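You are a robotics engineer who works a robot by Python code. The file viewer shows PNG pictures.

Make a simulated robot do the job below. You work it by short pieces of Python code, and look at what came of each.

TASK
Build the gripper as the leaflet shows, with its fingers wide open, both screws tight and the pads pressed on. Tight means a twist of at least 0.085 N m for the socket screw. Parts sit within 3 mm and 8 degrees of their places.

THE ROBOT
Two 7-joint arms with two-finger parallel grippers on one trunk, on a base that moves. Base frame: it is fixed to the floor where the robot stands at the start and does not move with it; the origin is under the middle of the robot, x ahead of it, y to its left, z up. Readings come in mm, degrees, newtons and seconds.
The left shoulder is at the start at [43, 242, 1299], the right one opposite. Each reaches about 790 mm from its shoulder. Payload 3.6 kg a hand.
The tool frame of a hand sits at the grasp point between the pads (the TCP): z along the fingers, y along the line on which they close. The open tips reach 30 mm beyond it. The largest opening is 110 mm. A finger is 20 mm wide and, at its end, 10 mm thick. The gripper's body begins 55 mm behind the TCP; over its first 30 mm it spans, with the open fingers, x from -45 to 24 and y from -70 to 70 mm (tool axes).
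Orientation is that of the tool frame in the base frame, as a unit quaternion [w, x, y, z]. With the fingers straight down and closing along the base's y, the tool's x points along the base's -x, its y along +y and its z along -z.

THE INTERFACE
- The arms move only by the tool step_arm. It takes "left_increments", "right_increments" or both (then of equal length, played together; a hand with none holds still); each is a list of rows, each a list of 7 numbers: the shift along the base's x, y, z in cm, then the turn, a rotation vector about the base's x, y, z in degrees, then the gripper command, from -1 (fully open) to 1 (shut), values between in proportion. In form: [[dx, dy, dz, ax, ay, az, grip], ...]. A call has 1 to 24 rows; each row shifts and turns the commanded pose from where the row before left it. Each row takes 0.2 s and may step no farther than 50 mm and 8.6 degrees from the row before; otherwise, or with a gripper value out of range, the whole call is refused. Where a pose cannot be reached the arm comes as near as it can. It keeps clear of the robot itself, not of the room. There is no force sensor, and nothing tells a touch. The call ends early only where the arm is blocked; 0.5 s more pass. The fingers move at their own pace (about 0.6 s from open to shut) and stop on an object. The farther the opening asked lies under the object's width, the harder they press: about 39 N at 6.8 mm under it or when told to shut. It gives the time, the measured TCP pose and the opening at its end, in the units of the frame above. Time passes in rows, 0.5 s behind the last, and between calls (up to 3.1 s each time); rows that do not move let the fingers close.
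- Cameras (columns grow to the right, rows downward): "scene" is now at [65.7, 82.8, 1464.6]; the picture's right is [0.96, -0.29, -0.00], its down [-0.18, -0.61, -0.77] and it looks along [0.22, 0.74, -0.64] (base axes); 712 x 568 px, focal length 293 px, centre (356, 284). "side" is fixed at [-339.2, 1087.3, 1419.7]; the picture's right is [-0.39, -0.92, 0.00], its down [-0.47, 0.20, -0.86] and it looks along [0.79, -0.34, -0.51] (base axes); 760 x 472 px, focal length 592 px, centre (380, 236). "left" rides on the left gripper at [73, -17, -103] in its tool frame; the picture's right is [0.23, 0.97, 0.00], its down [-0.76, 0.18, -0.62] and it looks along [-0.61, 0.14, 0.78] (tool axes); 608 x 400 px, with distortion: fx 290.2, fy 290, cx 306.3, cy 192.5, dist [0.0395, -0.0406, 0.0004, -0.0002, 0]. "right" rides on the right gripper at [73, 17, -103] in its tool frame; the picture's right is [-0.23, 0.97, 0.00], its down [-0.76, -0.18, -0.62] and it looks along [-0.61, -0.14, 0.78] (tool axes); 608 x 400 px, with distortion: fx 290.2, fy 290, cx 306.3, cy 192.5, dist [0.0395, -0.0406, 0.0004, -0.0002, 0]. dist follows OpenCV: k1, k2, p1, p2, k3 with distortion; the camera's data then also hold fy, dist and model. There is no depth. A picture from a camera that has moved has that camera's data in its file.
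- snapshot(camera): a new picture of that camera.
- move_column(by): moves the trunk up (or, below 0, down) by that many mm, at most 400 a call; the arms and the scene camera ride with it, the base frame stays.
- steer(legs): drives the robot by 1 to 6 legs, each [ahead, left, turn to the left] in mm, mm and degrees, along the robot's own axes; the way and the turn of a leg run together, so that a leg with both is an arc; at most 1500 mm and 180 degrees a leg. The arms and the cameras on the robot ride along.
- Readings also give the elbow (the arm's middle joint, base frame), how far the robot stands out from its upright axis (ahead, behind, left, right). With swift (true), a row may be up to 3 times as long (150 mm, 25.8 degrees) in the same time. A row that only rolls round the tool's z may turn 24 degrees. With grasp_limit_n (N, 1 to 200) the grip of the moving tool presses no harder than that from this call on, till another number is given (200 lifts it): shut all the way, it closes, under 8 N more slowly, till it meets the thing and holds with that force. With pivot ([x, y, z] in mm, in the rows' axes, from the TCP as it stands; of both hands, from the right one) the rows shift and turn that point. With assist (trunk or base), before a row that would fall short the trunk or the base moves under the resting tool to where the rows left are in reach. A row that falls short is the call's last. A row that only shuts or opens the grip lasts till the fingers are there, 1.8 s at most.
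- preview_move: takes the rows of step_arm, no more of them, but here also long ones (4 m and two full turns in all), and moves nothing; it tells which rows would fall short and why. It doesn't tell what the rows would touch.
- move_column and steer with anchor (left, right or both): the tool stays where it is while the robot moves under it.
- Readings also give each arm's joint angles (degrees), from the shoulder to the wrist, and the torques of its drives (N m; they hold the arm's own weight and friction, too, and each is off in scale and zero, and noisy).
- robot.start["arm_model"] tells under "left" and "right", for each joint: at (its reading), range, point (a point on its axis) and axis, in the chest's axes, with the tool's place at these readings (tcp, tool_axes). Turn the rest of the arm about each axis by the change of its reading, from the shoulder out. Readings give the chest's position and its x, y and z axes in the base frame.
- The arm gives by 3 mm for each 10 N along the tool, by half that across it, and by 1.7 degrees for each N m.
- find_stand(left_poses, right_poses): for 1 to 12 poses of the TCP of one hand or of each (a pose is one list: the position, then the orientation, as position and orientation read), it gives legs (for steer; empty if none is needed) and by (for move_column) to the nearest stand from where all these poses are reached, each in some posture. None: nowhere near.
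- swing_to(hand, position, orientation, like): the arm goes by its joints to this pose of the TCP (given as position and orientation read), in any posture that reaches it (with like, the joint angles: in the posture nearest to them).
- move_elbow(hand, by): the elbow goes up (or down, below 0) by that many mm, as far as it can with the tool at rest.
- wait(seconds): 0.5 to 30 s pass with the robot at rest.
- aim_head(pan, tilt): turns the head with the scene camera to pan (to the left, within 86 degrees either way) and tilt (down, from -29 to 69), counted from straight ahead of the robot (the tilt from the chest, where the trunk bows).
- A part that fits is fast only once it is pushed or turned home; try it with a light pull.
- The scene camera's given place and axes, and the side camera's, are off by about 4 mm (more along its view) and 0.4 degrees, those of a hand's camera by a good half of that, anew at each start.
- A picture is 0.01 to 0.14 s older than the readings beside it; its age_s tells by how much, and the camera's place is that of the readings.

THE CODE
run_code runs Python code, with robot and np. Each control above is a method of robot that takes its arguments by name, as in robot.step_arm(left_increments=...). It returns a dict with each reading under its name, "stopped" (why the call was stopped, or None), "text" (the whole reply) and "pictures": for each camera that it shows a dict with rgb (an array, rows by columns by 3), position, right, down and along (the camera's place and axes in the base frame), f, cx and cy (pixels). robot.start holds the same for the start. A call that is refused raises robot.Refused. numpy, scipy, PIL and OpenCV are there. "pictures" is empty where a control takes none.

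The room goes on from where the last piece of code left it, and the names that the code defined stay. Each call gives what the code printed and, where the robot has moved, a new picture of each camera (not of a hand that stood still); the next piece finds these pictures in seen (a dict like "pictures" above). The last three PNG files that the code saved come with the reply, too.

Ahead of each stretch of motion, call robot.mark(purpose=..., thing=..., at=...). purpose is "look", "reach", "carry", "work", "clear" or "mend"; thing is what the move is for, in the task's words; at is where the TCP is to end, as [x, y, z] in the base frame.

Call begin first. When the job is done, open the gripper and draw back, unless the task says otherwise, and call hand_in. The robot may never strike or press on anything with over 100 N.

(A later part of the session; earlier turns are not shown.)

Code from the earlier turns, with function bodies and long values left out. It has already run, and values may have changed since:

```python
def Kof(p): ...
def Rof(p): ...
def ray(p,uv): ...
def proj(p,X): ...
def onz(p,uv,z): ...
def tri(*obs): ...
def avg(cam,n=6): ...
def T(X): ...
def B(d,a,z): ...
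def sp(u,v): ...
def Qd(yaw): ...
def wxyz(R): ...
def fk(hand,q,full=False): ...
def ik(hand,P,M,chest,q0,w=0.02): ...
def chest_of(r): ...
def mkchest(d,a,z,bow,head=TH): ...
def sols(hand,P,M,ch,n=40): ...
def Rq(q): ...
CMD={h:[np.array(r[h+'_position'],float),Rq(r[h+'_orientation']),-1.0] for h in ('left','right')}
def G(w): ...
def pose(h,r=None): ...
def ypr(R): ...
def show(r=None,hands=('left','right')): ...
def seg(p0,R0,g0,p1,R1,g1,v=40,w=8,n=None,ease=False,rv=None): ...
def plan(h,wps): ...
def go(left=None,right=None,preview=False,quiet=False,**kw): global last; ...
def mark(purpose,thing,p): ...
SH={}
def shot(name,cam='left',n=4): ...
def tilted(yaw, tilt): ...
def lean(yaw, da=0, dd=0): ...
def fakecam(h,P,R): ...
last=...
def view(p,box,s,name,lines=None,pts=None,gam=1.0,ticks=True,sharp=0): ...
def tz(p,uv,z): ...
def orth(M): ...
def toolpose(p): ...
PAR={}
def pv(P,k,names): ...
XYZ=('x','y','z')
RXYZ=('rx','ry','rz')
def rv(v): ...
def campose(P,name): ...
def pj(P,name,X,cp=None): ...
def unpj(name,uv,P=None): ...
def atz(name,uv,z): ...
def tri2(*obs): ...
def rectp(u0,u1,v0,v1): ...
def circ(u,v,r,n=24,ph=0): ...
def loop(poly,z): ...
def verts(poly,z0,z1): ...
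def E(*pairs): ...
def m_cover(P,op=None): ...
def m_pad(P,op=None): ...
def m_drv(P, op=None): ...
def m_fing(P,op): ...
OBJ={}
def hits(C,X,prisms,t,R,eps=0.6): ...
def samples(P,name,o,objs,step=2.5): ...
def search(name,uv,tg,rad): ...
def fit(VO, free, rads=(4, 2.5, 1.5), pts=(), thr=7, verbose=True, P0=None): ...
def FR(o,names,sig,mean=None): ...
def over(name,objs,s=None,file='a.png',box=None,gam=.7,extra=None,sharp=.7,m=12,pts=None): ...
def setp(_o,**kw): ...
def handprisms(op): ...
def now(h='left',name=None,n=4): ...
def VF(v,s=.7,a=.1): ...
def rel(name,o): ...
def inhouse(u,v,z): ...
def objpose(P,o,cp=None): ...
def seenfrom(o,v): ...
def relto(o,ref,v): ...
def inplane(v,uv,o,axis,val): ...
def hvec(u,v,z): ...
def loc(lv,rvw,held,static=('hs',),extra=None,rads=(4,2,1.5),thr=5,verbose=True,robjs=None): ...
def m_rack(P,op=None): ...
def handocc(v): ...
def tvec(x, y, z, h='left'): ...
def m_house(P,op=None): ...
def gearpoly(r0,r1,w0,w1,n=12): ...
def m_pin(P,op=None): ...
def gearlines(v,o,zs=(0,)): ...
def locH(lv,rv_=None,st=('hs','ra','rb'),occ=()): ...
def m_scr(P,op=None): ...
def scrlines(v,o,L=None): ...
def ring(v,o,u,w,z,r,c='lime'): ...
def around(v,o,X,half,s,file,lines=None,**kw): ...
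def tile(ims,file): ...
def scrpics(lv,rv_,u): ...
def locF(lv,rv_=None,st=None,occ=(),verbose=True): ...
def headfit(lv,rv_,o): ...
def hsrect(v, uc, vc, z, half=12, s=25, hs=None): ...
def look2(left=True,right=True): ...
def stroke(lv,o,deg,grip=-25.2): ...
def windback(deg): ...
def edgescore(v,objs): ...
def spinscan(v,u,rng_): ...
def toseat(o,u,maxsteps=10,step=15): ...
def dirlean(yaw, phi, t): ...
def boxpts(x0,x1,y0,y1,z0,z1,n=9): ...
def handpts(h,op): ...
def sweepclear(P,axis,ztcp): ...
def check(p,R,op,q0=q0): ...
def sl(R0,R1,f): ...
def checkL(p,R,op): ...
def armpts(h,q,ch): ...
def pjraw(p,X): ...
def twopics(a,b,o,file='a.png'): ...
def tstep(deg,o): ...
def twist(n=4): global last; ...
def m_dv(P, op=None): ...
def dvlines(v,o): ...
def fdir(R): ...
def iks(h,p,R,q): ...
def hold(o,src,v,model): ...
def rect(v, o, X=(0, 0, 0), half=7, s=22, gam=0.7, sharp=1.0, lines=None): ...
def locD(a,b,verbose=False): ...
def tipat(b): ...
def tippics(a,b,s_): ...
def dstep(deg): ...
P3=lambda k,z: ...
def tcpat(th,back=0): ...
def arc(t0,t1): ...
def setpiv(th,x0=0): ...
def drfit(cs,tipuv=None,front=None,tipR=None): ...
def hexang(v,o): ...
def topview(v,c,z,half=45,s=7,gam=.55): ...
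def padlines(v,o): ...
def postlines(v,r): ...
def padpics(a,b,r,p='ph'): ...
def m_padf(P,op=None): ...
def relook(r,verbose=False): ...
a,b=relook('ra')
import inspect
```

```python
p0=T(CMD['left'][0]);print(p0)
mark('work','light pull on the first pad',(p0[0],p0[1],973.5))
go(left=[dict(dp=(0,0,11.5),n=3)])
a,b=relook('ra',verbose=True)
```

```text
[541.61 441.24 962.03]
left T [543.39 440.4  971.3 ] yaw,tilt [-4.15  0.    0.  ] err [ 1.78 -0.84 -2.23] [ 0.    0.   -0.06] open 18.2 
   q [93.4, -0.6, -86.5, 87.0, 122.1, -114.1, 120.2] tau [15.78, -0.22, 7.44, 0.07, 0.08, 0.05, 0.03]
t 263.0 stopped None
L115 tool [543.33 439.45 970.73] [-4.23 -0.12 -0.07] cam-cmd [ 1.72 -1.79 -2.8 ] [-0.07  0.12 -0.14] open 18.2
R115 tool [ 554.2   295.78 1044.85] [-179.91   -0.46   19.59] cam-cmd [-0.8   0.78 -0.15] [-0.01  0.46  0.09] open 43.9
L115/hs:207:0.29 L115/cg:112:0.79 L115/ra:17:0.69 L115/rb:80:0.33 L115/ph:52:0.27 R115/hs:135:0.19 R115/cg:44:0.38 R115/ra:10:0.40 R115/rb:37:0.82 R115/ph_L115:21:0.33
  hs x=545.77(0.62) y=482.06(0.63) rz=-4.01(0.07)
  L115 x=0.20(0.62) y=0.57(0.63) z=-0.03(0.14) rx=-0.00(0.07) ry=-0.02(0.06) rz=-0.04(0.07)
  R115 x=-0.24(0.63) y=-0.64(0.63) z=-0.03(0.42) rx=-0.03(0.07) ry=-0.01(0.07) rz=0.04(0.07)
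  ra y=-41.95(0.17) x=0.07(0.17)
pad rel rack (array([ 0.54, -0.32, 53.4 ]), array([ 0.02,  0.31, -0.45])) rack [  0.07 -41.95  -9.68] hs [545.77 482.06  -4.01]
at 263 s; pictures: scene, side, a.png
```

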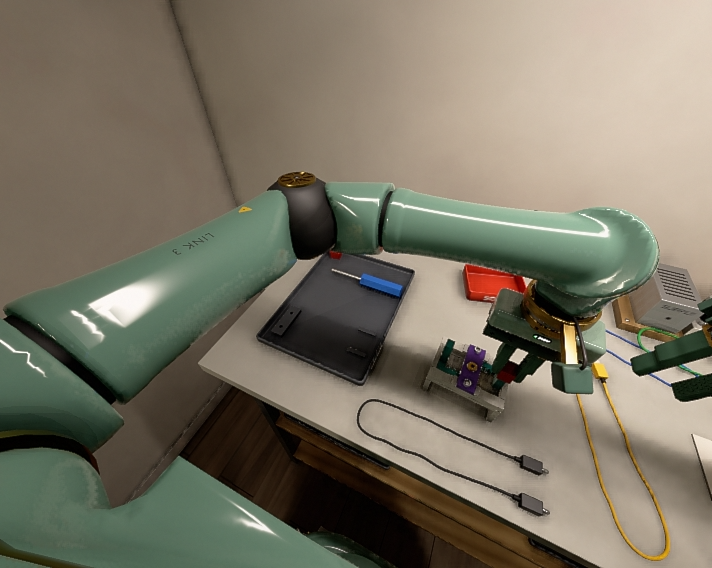

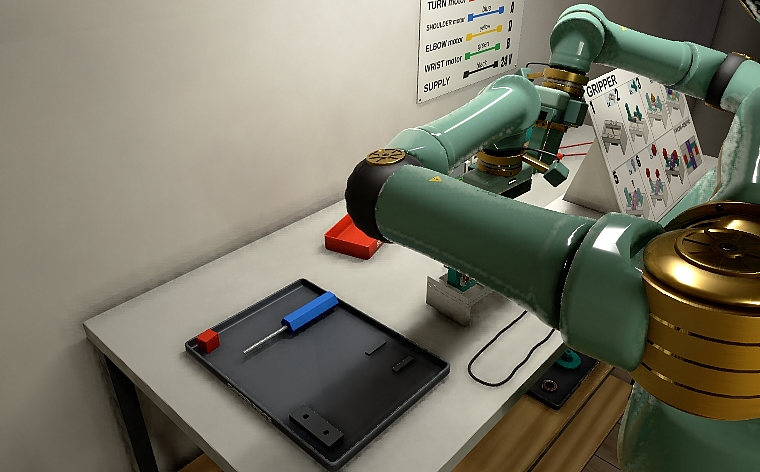

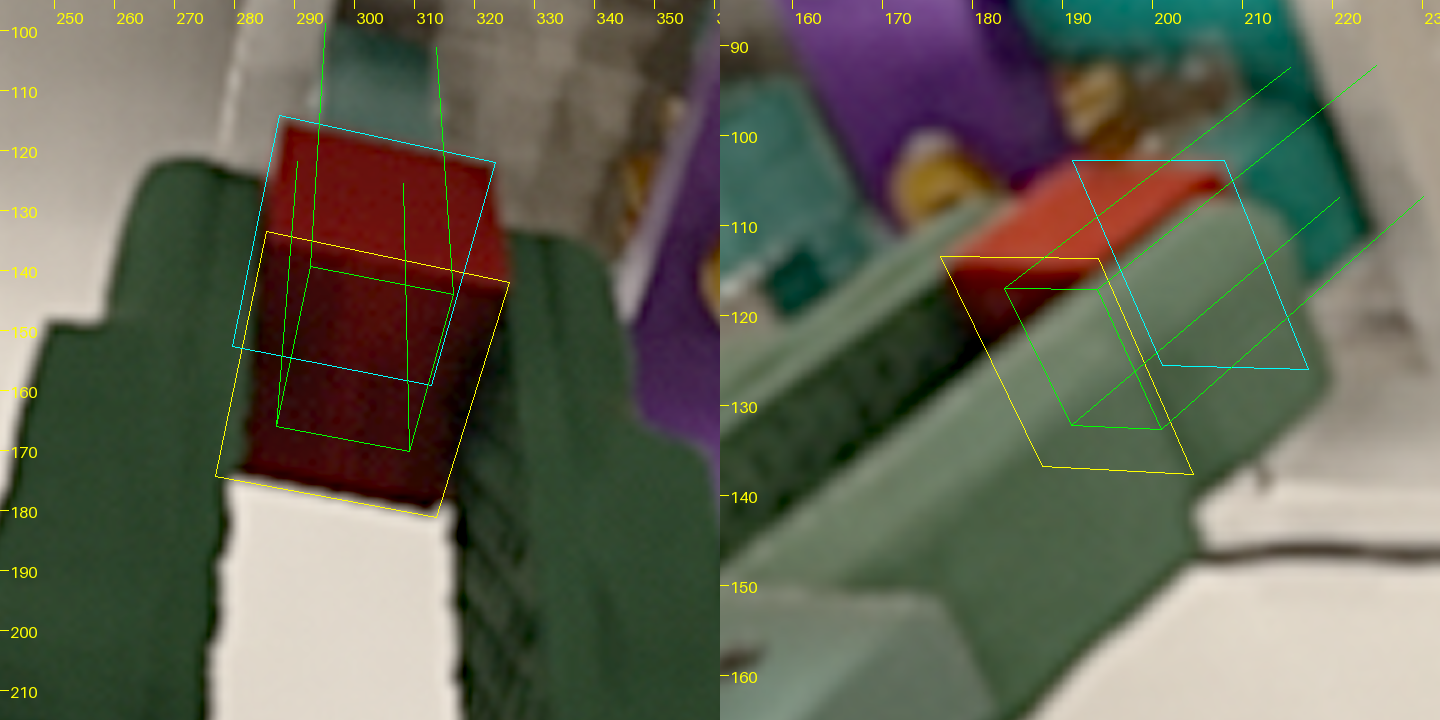

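```python
go(left=[dict(dp=(0,0,2.2),n=1)])
a,b=relook('ra',verbose=True)
P2=dict(PAR)
o=seenfrom('ph',a)
fit({a:['hs','cg','ra','rb','ph'],b:['hs','cg','ra','rb',o,handocc(a)]},{'hs.x':2,'hs.y':2,'hs.z':2,'hs.rx':2,'hs.ry':2,'hs.rz':2,**VF(a,.9,.08),**VF(b,.9,.08),'ra.y':1,'ra.z':1},thr=3,P0=P2)
```

```text
left T [544.13 439.85 974.3 ] yaw,tilt [-4.27 -0.08 -0.33] err [ 2.52 -1.39 -1.43] [-0.34 -0.06 -0.18] open 18.2 
   q [93.6, -0.4, -86.4, 87.3, 122.3, -114.0, 120.2] tau [16.01, -0.36, 7.86, 0.38, -0.12, -0.01, 0.13]
t 263.7 stopped None
L116 tool [542.81 440.35 973.  ] [-4.33 -0.04 -0.28] cam-cmd [ 1.21 -0.88 -2.73] [-0.28  0.04 -0.24] open 18.2
R116 tool [ 554.31  295.75 1045.03] [-179.91   -0.45   19.59] cam-cmd [-0.69  0.75  0.03] [-0.01  0.45  0.09] open 43.9
L116/hs:194:0.49 L116/cg:116:0.51 L116/ra:18:0.81 L116/rb:73:0.82 L116/ph:52:0.25 R116/hs:146:0.42 R116/cg:49:0.63 R116/ra:12:0.57 R116/rb:35:0.53 R116/ph_L116:23:0.43
  hs x=545.24(0.62) y=482.89(0.63) rz=-3.95(0.08)
  L116 x=0.47(0.62) y=0.68(0.63) z=-1.28(0.16) rx=-0.02(0.08) ry=0.04(0.08) rz=0.04(0.07)
  R116 x=-0.36(0.63) y=-0.85(0.64) z=-0.84(0.45) rx=-0.07(0.07) ry=0.07(0.07) rz=-0.03(0.07)
  ra y=-42.10(0.19) x=0.14(0.18)
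pad rel rack (array([ 0.72, -0.04, 54.42]), array([-0.2 ,  0.28, -0.53])) rack [  0.14 -42.1   -9.68] hs [545.24 482.89  -3.95]
L116/hs:203:0.26 L116/cg:115:0.70 L116/ra:17:0.76 L116/rb:81:0.44 L116/ph:52:0.25 R116/hs:145:0.24 R116/cg:48:0.58 R116/ra:12:1.34 R116/rb:36:0.86 R116/ph_L116:23:0.42
  hs x=545.52(0.63) y=482.52(0.64) z=912.80(0.64) rx=-0.25(0.12) ry=-1.83(0.12) rz=-4.12(0.08)
  L116 x=0.47(0.62) y=0.35(0.63) z=-0.06(0.64) rx=0.02(0.08) ry=0.04(0.08) rz=-0.03(0.07)
  R116 x=-0.53(0.63) y=-0.28(0.64) z=-0.20(0.66) rx=-0.02(0.07) ry=-0.03(0.08) rz=0.04(0.07)
  ra y=-42.01(0.19) z=-9.67(0.98)
at 264 s; pictures: scene, side, a.png
```

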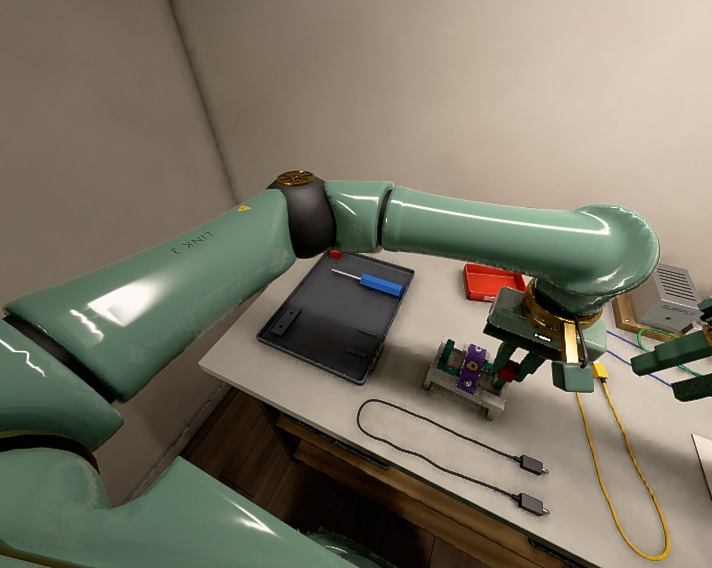

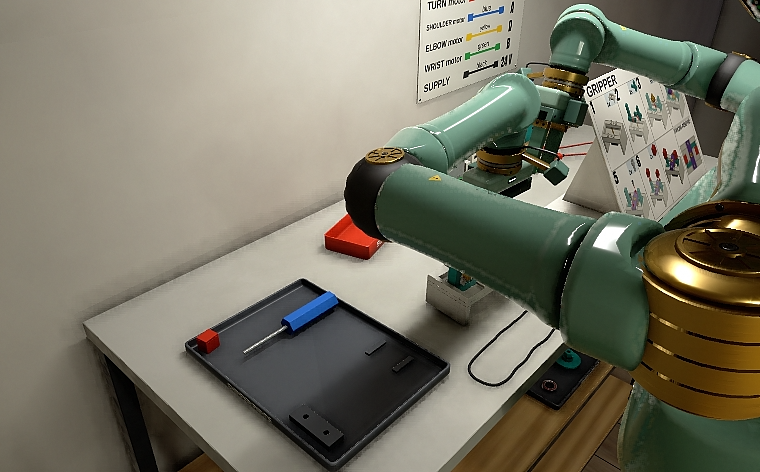

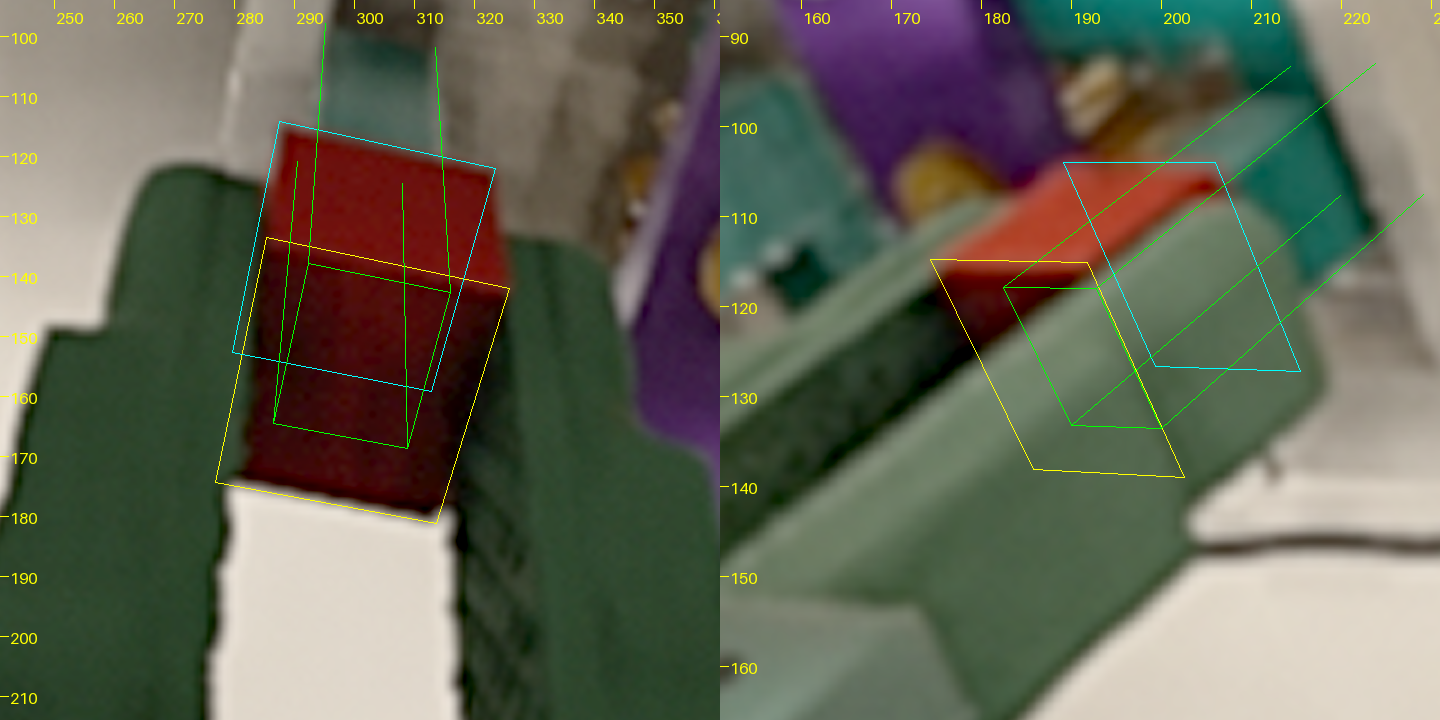

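```python
print({k:round(v,2) for k,v in PAR.items() if k.startswith('hs.')})
for v in ('114','115','116'):
    a,b='L'+v,'R'+v
    P2=dict(PAR);o=seenfrom('ph',a)
    fit({a:['hs','cg','ra','rb','ph'],b:['hs','cg','ra','rb',o,handocc(a)]},{'hs.x':2,'hs.y':2,'hs.z':2,'hs.rx':2,'hs.ry':2,'hs.rz':2,**VF(a,.9,.08),**FR(b,XYZ,.05,0),**FR(b,RXYZ,.01,0),'ra.y':1},thr=3,P0=P2,verbose=False)
    cp=campose(P2,a);t,R=objpose(P2,'ph',cp);t0,R0=objpose(P2,'ra',cp)
    print(v,[round(P2['hs.'+k],2) for k in XYZ+RXYZ],'pad rel rack',R0.T@(t-t0))
tile([view(SH['L114'],(230,20,400,190),4,None,gam=.7),view(SH['L115'],(230,20,400,190),4,None,gam=.7),view(SH['L116'],(230,20,400,190),4,None,gam=.7)],'a.png')
tile([view(SH['R114'],(110,10,280,180),4,None,gam=.7),view(SH['R115'],(110,10,280,180),4,None,gam=.7),view(SH['R116'],(110,10,280,180),4,None,gam=.7)],'b.png')
```

```text
{'hs.x': np.float64(545.24), 'hs.y': np.float64(482.89), 'hs.z': 911.53, 'hs.rz': np.float64(-3.95)}
114 [np.float64(546.64), np.float64(481.99), np.float64(912.13), np.float64(0.13), np.float64(0.05), np.float64(-3.95)] pad rel rack [-0.06 -0.02 53.03]
115 [np.float64(546.1), np.float64(482.77), np.float64(911.67), np.float64(0.06), np.float64(0.07), np.float64(-4.01)] pad rel rack [ 0.43 -0.3  53.47]
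116 [np.float64(546.08), np.float64(482.86), np.float64(913.04), np.float64(-0.25), np.float64(-1.83), np.float64(-4.13)] pad rel rack [ 2.   -0.14 54.24]
at 264 s; pictures: none, as the robot has not moved
```

View a.png

```text
The path a.png is not an absolute path, it should start with `/`. Maybe you meant /a.png?
```

```python
tile([view(SH['L114'],(230,20,400,190),4,None,gam=.7),view(SH['L115'],(230,20,400,190),4,None,gam=.7),view(SH['L116'],(230,20,400,190),4,None,gam=.7)],'c.png')
tile([view(SH['R114'],(110,10,280,180),4,None,gam=.7),view(SH['R115'],(110,10,280,180),4,None,gam=.7),view(SH['R116'],(110,10,280,180),4,None,gam=.7)],'d.png')
import os;print(os.getcwd())
```

```text
/workdir/runs/start0
at 264 s; pictures: none, as the robot has not moved
```

View /workdir/runs/start0/c.png

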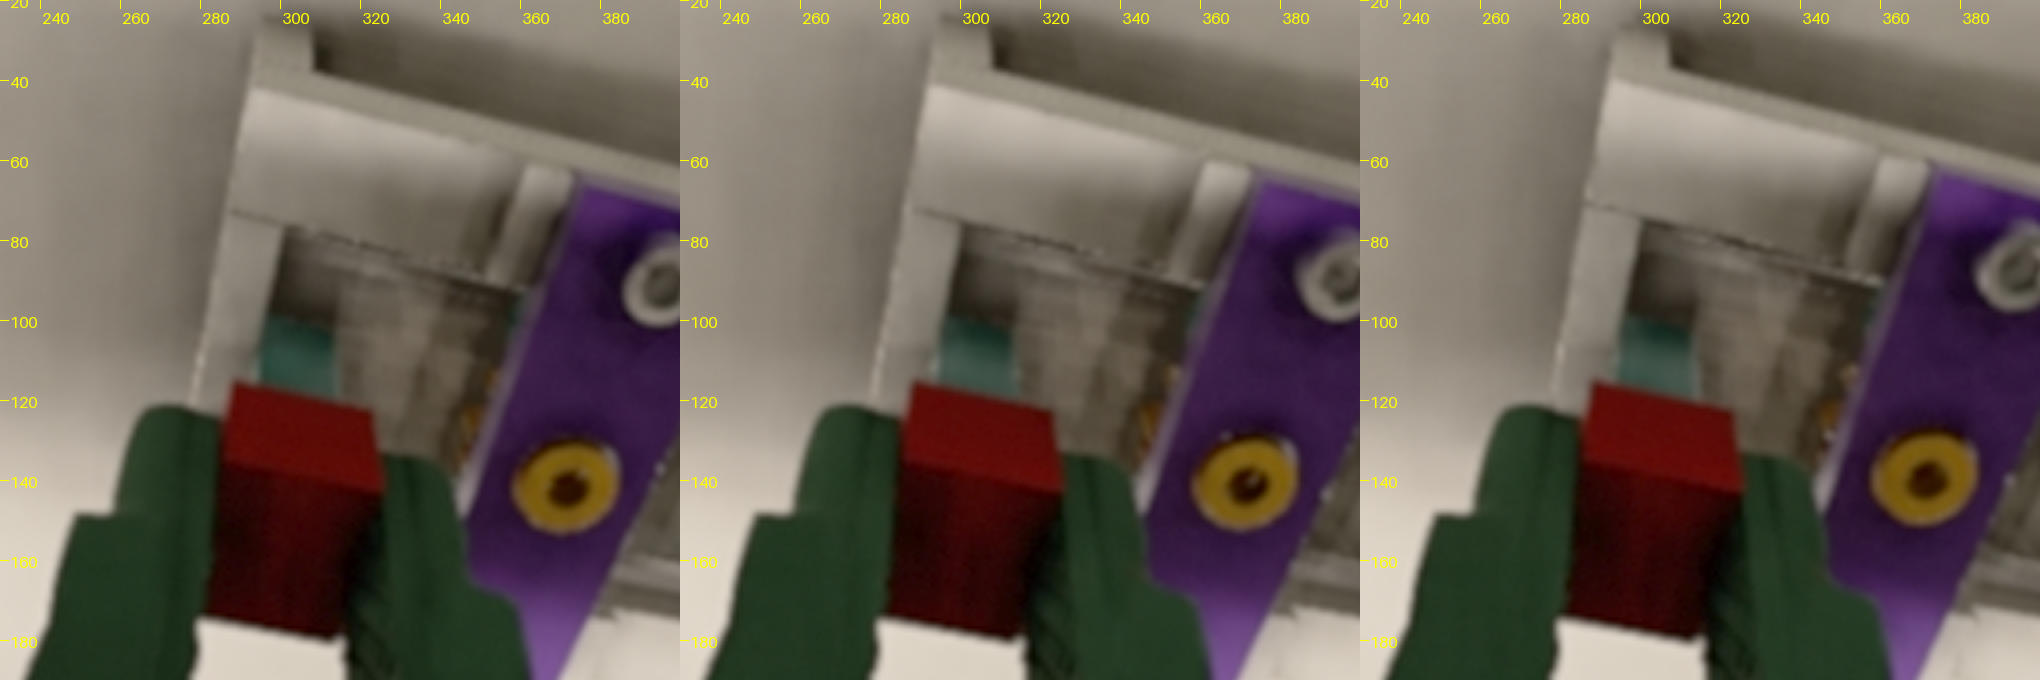

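View /workdir/runs/start0/d.png

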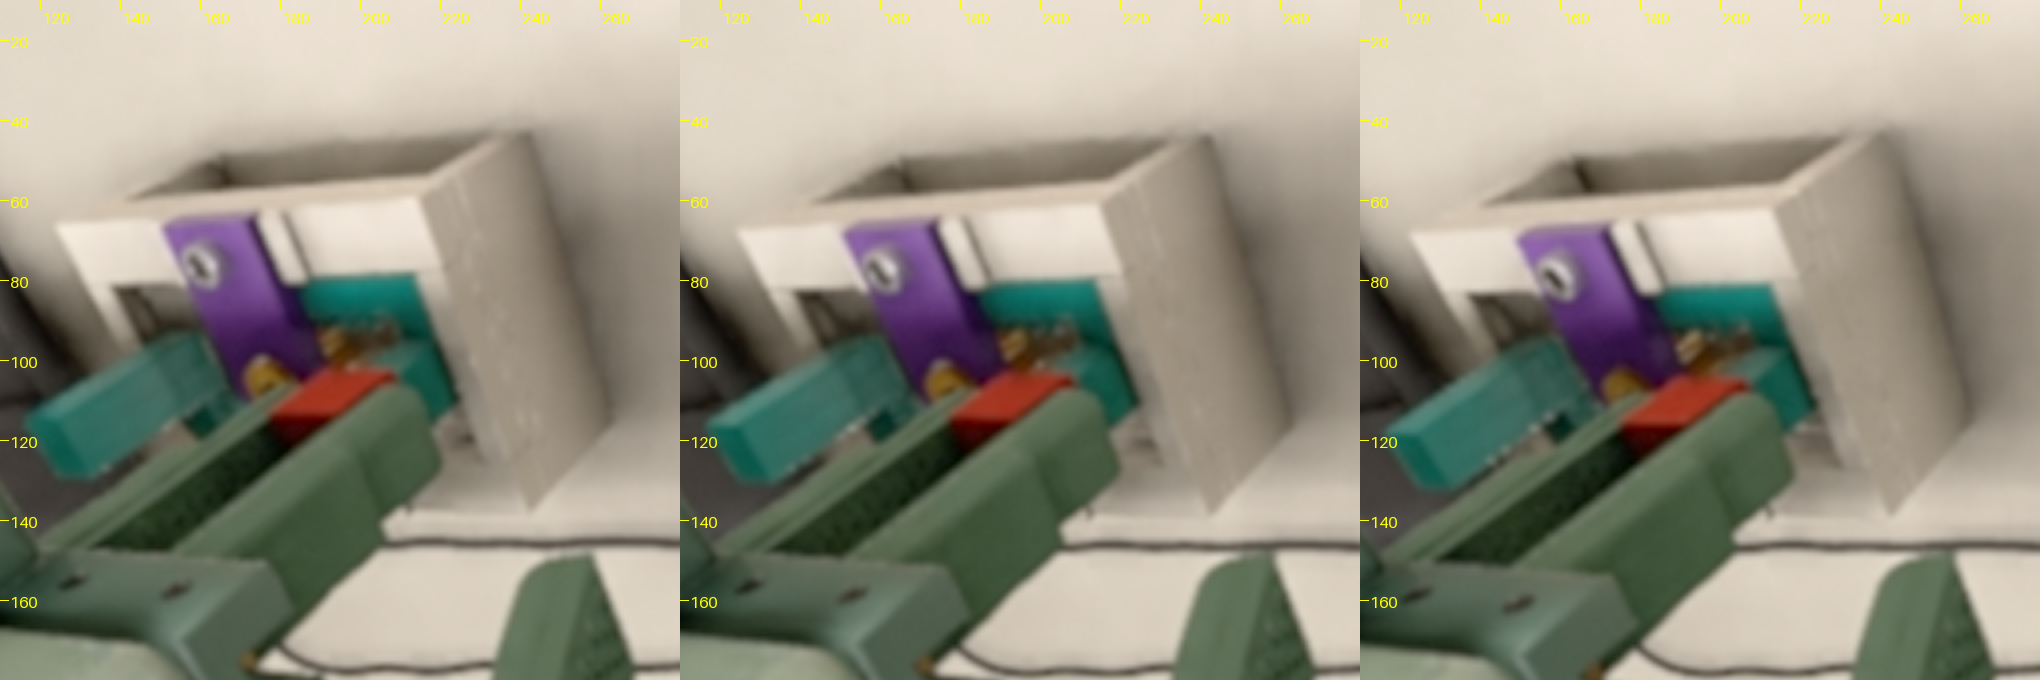

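```python
print({k:round(v,2) for k,v in PAR.items() if k.startswith('p1.') or k.startswith('p2.') or k.startswith('pad.')})
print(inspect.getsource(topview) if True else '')
s=robot.snapshot(camera='side')['pictures']['side']
def hit(p,uv,z):
    d=np.array(p['along'])+np.array(p['right'])*(uv[0]-p['cx'])/p['f']+np.array(p['down'])*(uv[1]-p['cy'])/p['f']
    o=np.array(p['position']);return T(o+d*(z-o[2])/d[2])
for uv in [(83,322),(200,268),(340,203),(150,385),(207,333)]: print(uv,hit(s,uv,860))
view(s,(60,250,330,420),5,'a.png',gam=.7)
go(left=[dict(dp=(0,0,-4.7),n=1),dict(g=G(30),n=1),dict(dp=(0,0,45)),dict(p=(735,810,975),yaw=-79.9),dict(p=(743.6,825,907.5))],preview=True)
```

```text
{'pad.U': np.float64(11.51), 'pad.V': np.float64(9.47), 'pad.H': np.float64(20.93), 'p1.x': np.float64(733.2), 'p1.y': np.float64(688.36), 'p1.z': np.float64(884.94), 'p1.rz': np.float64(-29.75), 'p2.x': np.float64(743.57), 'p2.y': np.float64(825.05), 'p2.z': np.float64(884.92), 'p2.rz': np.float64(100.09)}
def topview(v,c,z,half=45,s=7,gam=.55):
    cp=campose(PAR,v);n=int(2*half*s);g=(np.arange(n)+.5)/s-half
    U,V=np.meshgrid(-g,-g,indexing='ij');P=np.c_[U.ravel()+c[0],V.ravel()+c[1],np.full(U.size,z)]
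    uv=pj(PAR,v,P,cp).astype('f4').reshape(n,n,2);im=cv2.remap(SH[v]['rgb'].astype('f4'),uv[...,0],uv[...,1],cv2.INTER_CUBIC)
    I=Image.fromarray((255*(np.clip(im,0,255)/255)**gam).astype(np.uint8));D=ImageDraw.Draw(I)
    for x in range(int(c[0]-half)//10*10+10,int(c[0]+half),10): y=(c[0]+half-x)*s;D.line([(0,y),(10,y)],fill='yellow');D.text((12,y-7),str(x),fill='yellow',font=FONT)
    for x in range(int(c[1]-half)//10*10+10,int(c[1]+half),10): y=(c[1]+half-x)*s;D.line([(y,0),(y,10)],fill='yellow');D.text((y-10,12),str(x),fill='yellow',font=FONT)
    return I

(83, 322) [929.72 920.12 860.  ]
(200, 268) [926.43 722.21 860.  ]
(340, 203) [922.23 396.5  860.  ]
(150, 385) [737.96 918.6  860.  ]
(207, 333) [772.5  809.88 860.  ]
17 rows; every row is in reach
at 264 s; pictures: scene, side, a.png
```

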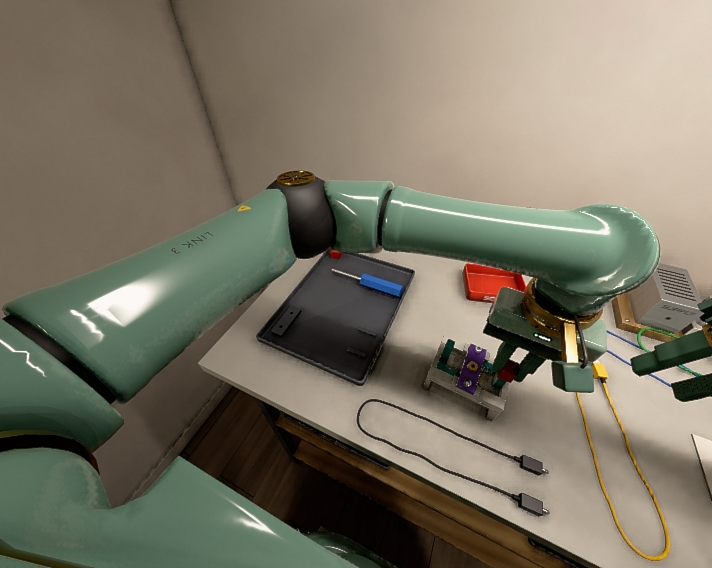

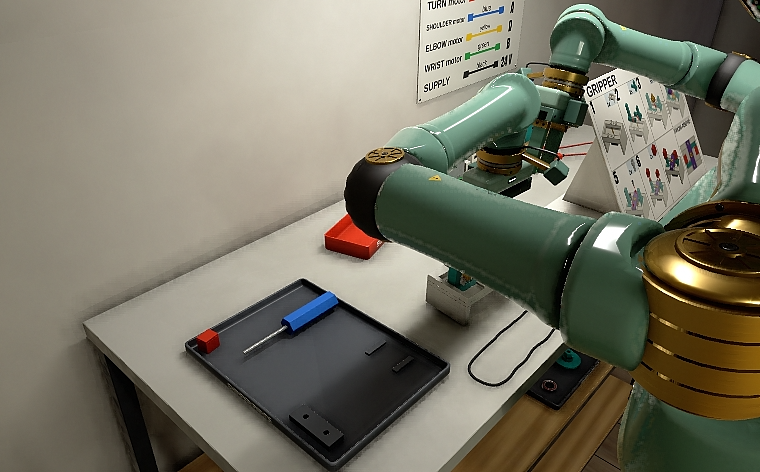

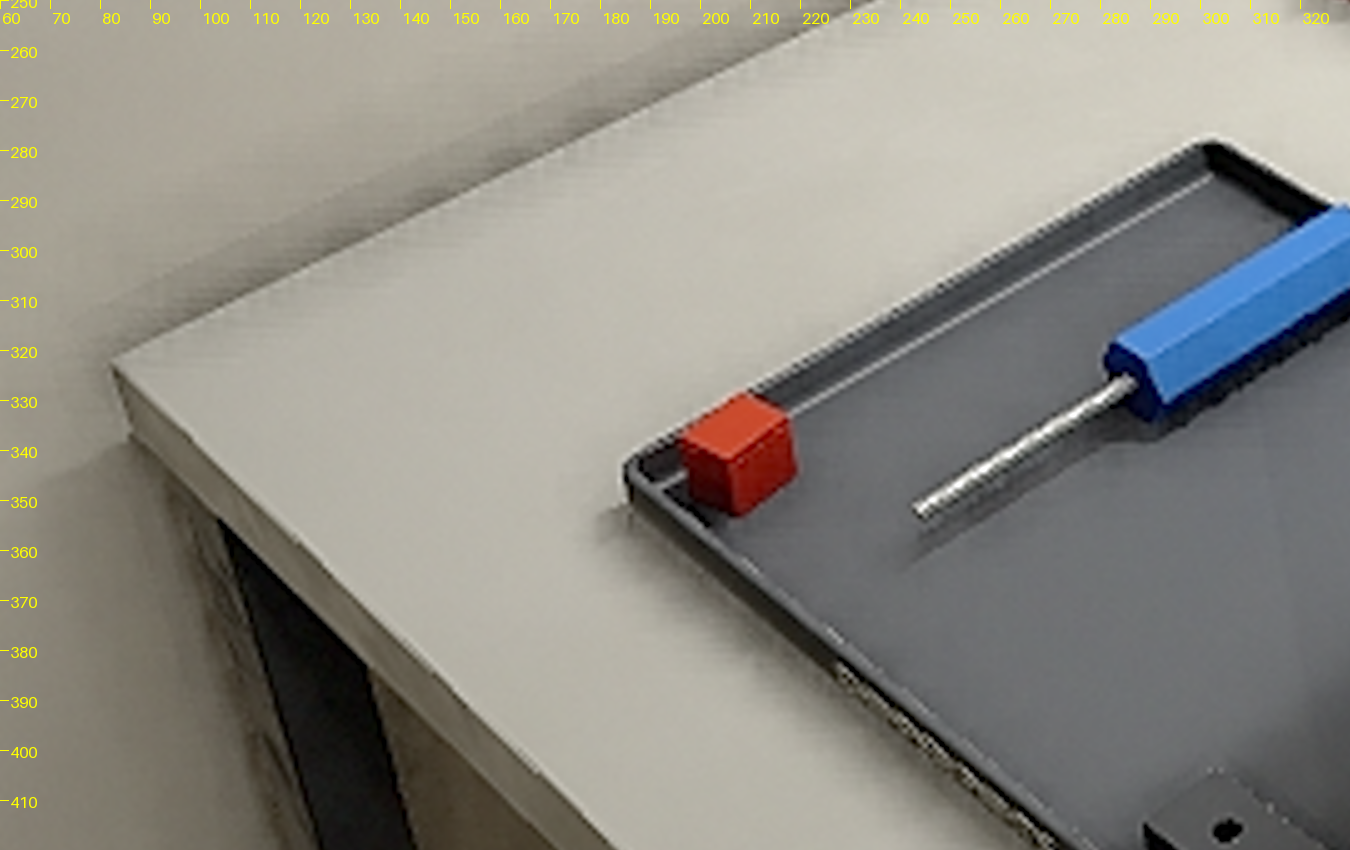

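```python
OBJ['pa']=(m_padf,'ra');setp('pa',x=0,y=0,z=52.9)
p0=T(CMD['left'][0])
mark('clear','first pad',(p0[0],p0[1],1012))
go(left=[dict(dp=(0,0,-4.7),n=1),dict(n=1),dict(g=G(30),n=1),dict(dp=(0,0,41),n=2)])
mark('reach','second pad',(743.6,825.05,907))
go(left=[dict(p=(590,530,1022),yaw=-22,n=3),dict(p=(720,780,1000),yaw=-72,n=7),dict(p=(743.6,825.05,965),yaw=-79.9,n=2),dict(p=(743.6,825.05,935),n=2)])
a,_=look2(right=False)
fit({a:['p2']},{'p2.x':3,'p2.y':3,'p2.rz':3,**VF(a,.5,.05)},thr=4)
print('rel',rel(a,'p2'))
around(a,'p2',(0,0,0),70,8,'a.png',padlines(a,'p2'),gam=.6,sharp=.7)
```

```text
left T [ 543.45  441.03 1011.2 ] yaw,tilt [-4.15  0.    0.  ] err [ 1.85 -0.21 -0.83] [ 0.    0.   -0.06] open 30.2 
   q [99.1, -0.3, -85.7, 87.3, 128.5, -115.6, 121.4] tau [14.23, -0.14, 7.04, -1.1, 0.05, -0.05, 0.06]
t 265.2 stopped None
left T [743.06 823.8  935.  ] yaw,tilt [-79.84  -0.16   0.02] err [-0.54 -1.25  0.  ] [-0.05  0.15  0.06] open 30.2 
   q [74.9, 25.0, -42.8, 53.5, 97.0, -129.8, -19.0] tau [18.19, 2.07, 4.23, 3.7, -0.05, 0.01, 0.13]
t 268.5 stopped None
L117 tool [742.13 824.29 934.36] [-79.91  -0.22  -0.06] cam-cmd [-1.47 -0.76 -0.64] [-0.06  0.22 -0.01] open 30.2
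L117/p2:57:0.25
  p2 x=743.16(0.51) y=825.20(0.53) rz=100.41(0.49)
  L117 x=0.01(0.49) y=-0.00(0.49) z=0.06(0.43) rx=-0.00(0.05) ry=0.00(0.05) rz=-0.00(0.05)
rel (array([ -0.74,   1.36, -49.5 ]), array([  -0.04,    0.36, -179.69]))
at 268 s; pictures: scene, left, side, a.png
```

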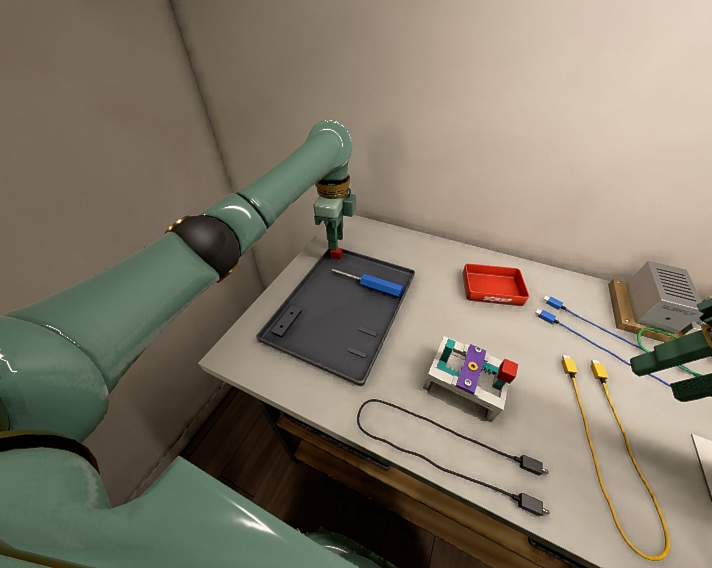

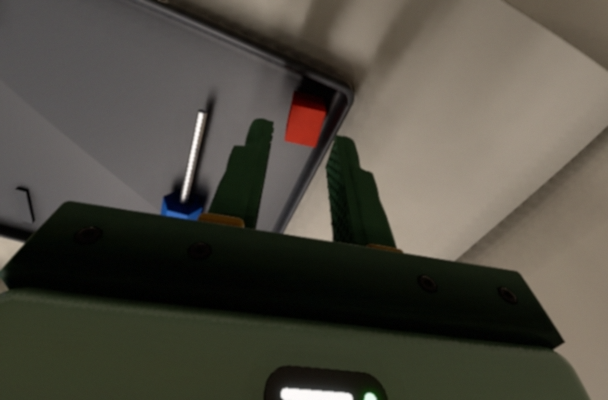

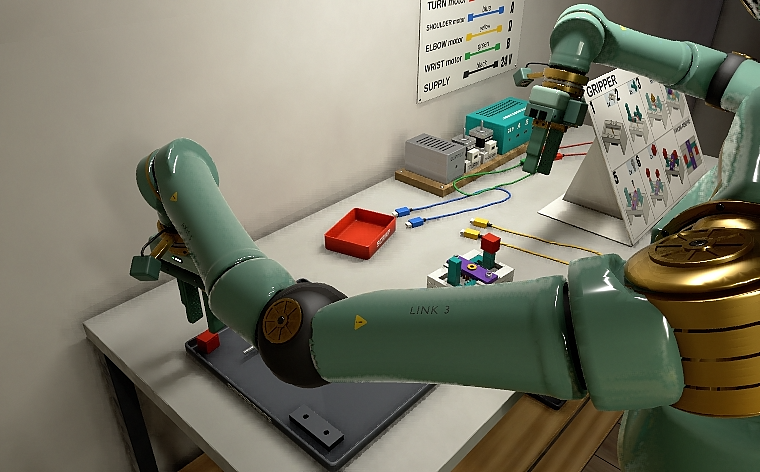

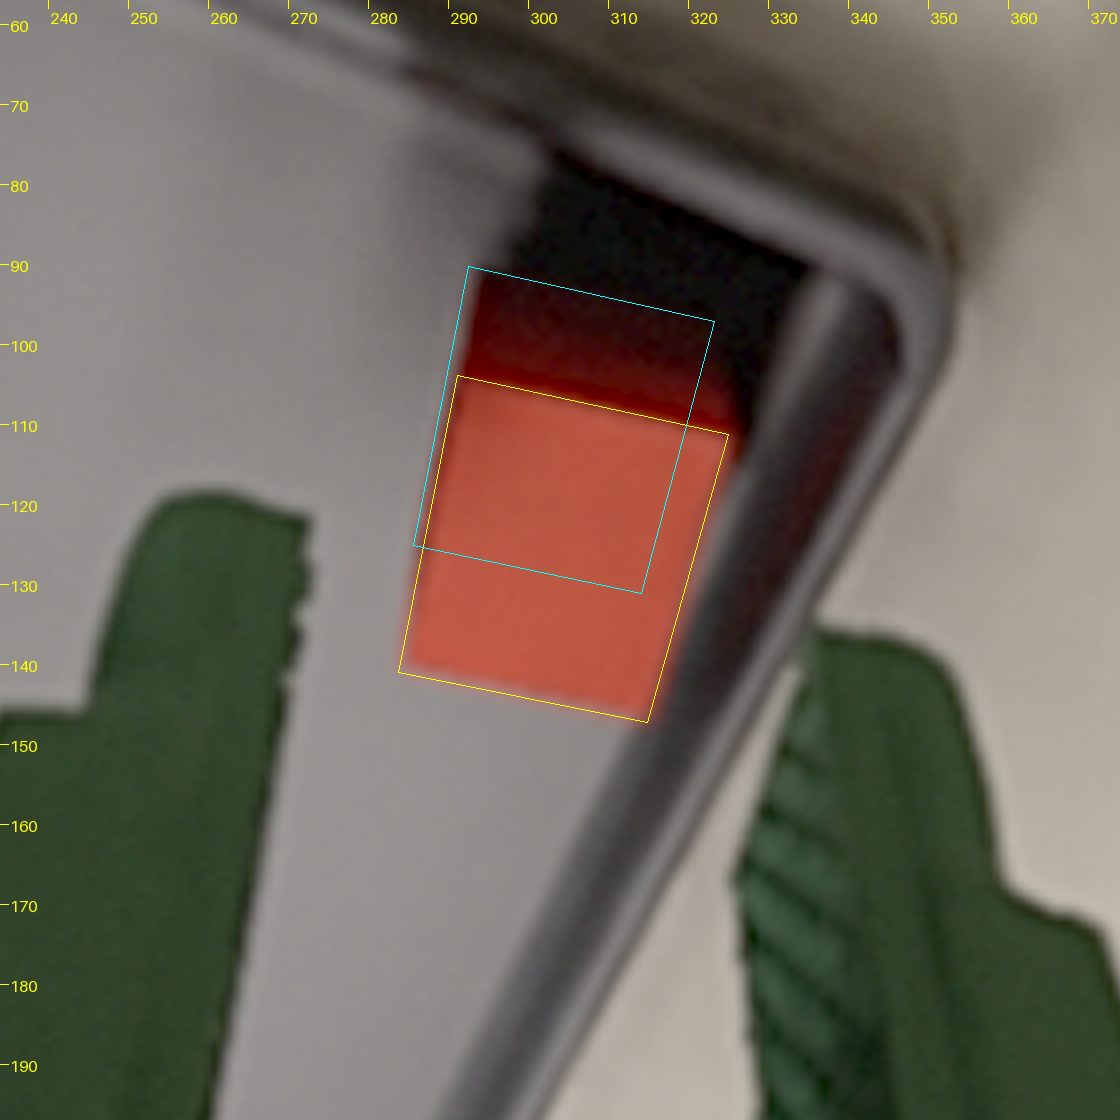

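```python
go(left=[dict(p=(744.0,825.7,918),yaw=-79.6,n=1),dict(p=(744.0,825.7,908.0),n=1),dict(n=1),dict(g=1,n=1)])
a,_=look2(right=False)
fit({a:['p2']},{'p2.x':3,'p2.y':3,'p2.rz':3,**VF(a,.5,.05)},thr=4)
print('rel',rel(a,'p2'))
around(a,'p2',(0,0,0),70,8,'a.png',padlines(a,'p2'),gam=.6,sharp=.7)
print({k:round(v,2) for k,v in PAR.items() if k.startswith('ph.')})
```

```text
left T [744.85 826.06 908.1 ] yaw,tilt [-79.74  -0.34  -0.12] err [0.85 0.36 0.1 ] [-0.25  0.26 -0.14] open 18.1 
   q [73.3, 23.8, -42.8, 50.0, 91.9, -123.8, -24.4] tau [18.65, 1.2, 4.05, 3.28, -0.09, -0.04, 0.06]
t 270.0 stopped None
L118 tool [745.76 824.88 905.83] [-79.74  -0.19  -0.03] cam-cmd [ 1.76 -0.82 -2.17] [-0.03  0.19 -0.14] open 18.1
L118/p2:35:0.23
  p2 x=745.12(0.53) y=825.74(0.57) rz=99.51(1.04)
  L118 x=-0.05(0.49) y=-0.02(0.49) z=0.24(0.47) rx=-0.00(0.05) ry=-0.00(0.05) rz=0.00(0.05)
rel (array([ -0.96,  -0.34, -21.16]), array([ -0.01,  -0.3 , 179.25]))
{'ph.x': np.float64(-0.26), 'ph.y': np.float64(-0.06), 'ph.z': np.float64(-15.44), 'ph.rx': 0.0, 'ph.ry': 0.0, 'ph.rz': 0.0}
at 270 s; pictures: scene, left, side, a.png
```

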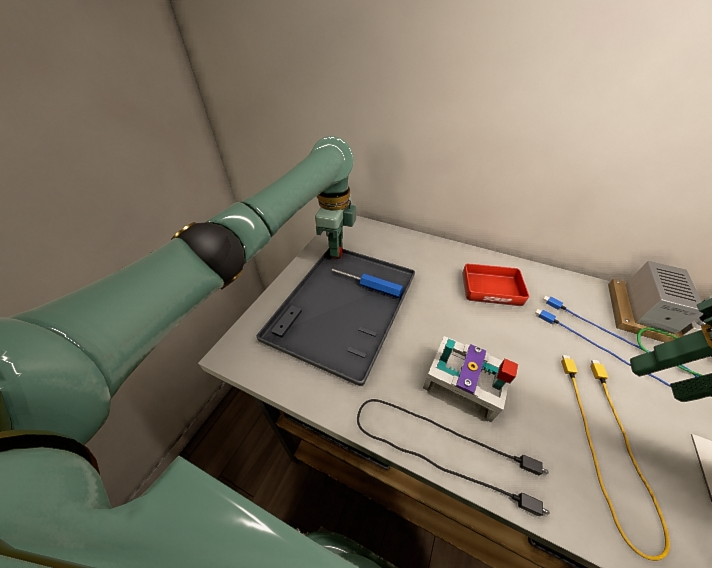

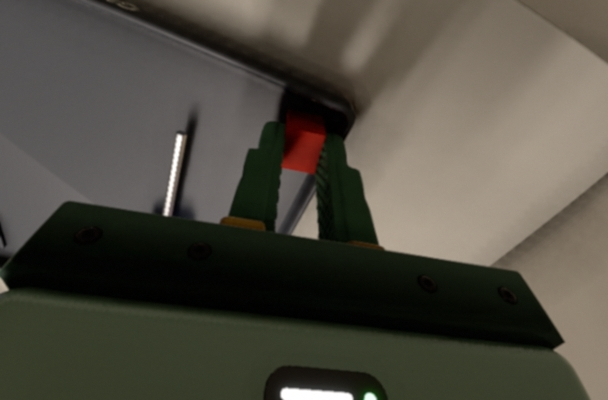

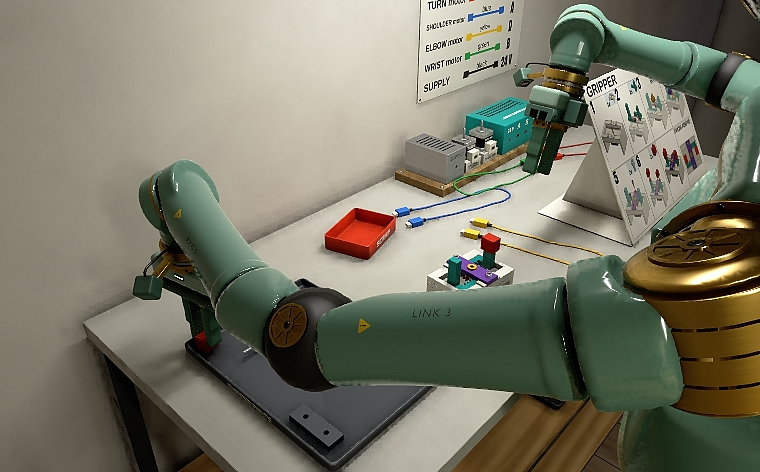

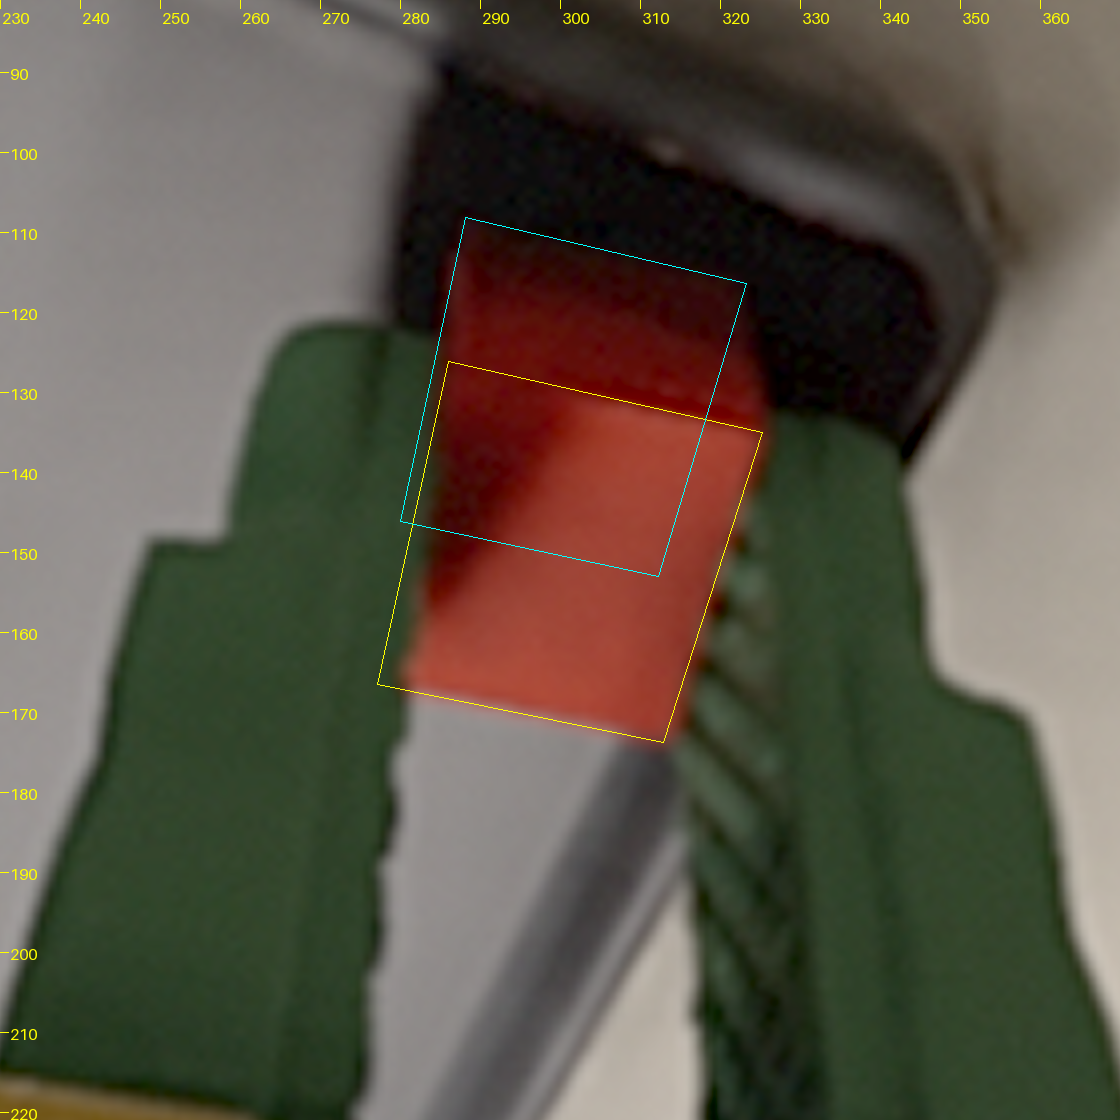

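```python
setp('ph',x=-0.9,y=0,z=-21.8,rx=0,ry=0,rz=0)
_,b=look2(left=False)
fit({b:['hs','cg','ra','rb','pa']},{'hs.x':2,'hs.y':2,'hs.rz':2,**VF(b,.5,.05),'ra.y':1,'rb.y':1,'pa.z':1},thr=3)
t=objpose(PAR,'rb');c=t[0]+t[1]@np.array([0,0,50.95]);yw=PAR['hs.rz'];print(c,yw)
tg=c+np.array([0.9,0,10+20.9+21.8])
mark('carry','second pad',(tg[0],tg[1],977))
go(left=[dict(dp=(0,0,30),n=2),dict(p=(725,790,985),yaw=-72,n=2),dict(p=(570,560,1030),yaw=yw-8,n=8),dict(p=(tg[0],tg[1],1022),yaw=yw,n=2),dict(p=tuple(tg),n=2)])
a,b=look2()
o=seenfrom('ph',a)
fit({a:['hs','cg','ra','rb','ph','pa'],b:['hs','cg','ra','rb','pa',o,handocc(a)]},{'hs.x':2,'hs.y':2,'hs.rz':2,**VF(a,.9,.08),**VF(b,.9,.08),'rb.y':1,'rb.x':.2,'ra.y':1,'pa.z':1,'ph.x':1,'ph.y':.3,'ph.z':1,'ph.ry':2},thr=3)
print('pad rel rack',relto('ph','rb',a));padpics(a,b,'rb')
```

```text
R119 tool [ 554.29  295.95 1044.84] [-179.91   -0.46   19.58] cam-cmd [-0.71  0.95 -0.16] [-0.02  0.46  0.09] open 43.9
R119/hs:168:0.20 R119/cg:75:0.29 R119/ra:20:0.15 R119/rb:52:0.39 R119/pa:52:0.29
  hs x=546.68(0.53) y=482.44(0.54) rz=-4.23(0.09)
  R119 x=-0.09(0.49) y=0.03(0.49) z=-0.12(0.29) rx=-0.02(0.04) ry=-0.01(0.05) rz=0.00(0.05)
  ra y=-41.72(0.20)
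  rb y=42.44(0.27)
  pa z=53.71(0.21)
[549.4  524.68 952.85] -4.22678973818577
left T [ 551.19  525.97 1003.8 ] yaw,tilt [-4.13  0.11 -0.03] err [ 0.9   1.28 -1.75] [ 0.02 -0.11  0.09] open 18.1 
   q [95.8, 14.5, -83.3, 100.2, 128.1, -118.7, 120.9] tau [14.77, 0.16, 7.15, -0.31, -0.06, 0.02, 0.01]
t 273.6 stopped None
L120 tool [ 551.51  523.42 1002.23] [-4.19  0.11 -0.01] cam-cmd [ 1.21 -1.27 -3.31] [-0.01 -0.11  0.03] open 18.1
R120 tool [ 554.21  295.57 1044.76] [-179.91   -0.46   19.59] cam-cmd [-0.79  0.57 -0.24] [-0.    0.46  0.09] open 43.9
L120/hs:155:0.23 L120/cg:167:0.63 L120/ra:27:0.48 L120/rb:38:0.99 L120/ph:40:0.23 L120/pa:100:0.46 R120/hs:170:0.19 R120/cg:69:0.35 R120/ra:13:0.26 R120/rb:52:0.45 R120/pa:52:0.23 R120/ph_L120:31:0.38
  hs x=546.52(0.62) y=481.27(0.62) rz=-4.17(0.07)
  L120 x=0.25(0.62) y=1.12(0.62) z=1.14(0.15) rx=-0.07(0.07) ry=-0.04(0.07) rz=-0.01(0.07)
  R120 x=-0.22(0.63) y=-0.89(0.62) z=-0.14(0.36) rx=-0.04(0.06) ry=-0.04(0.07) rz=0.02(0.07)
  rb y=42.43(0.11) x=-0.05(0.13)
  ra y=-42.25(0.08)
  pa z=54.22(0.12)
  ph x=-1.03(0.20) y=-0.19(0.10) z=-21.35(0.22) ry=-1.79(0.74)
pad rel rack (array([-1.55, -1.08, 80.12]), array([  -2.58,    0.27, -178.91]))
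at 274 s; pictures: scene, left, side, a.png
```

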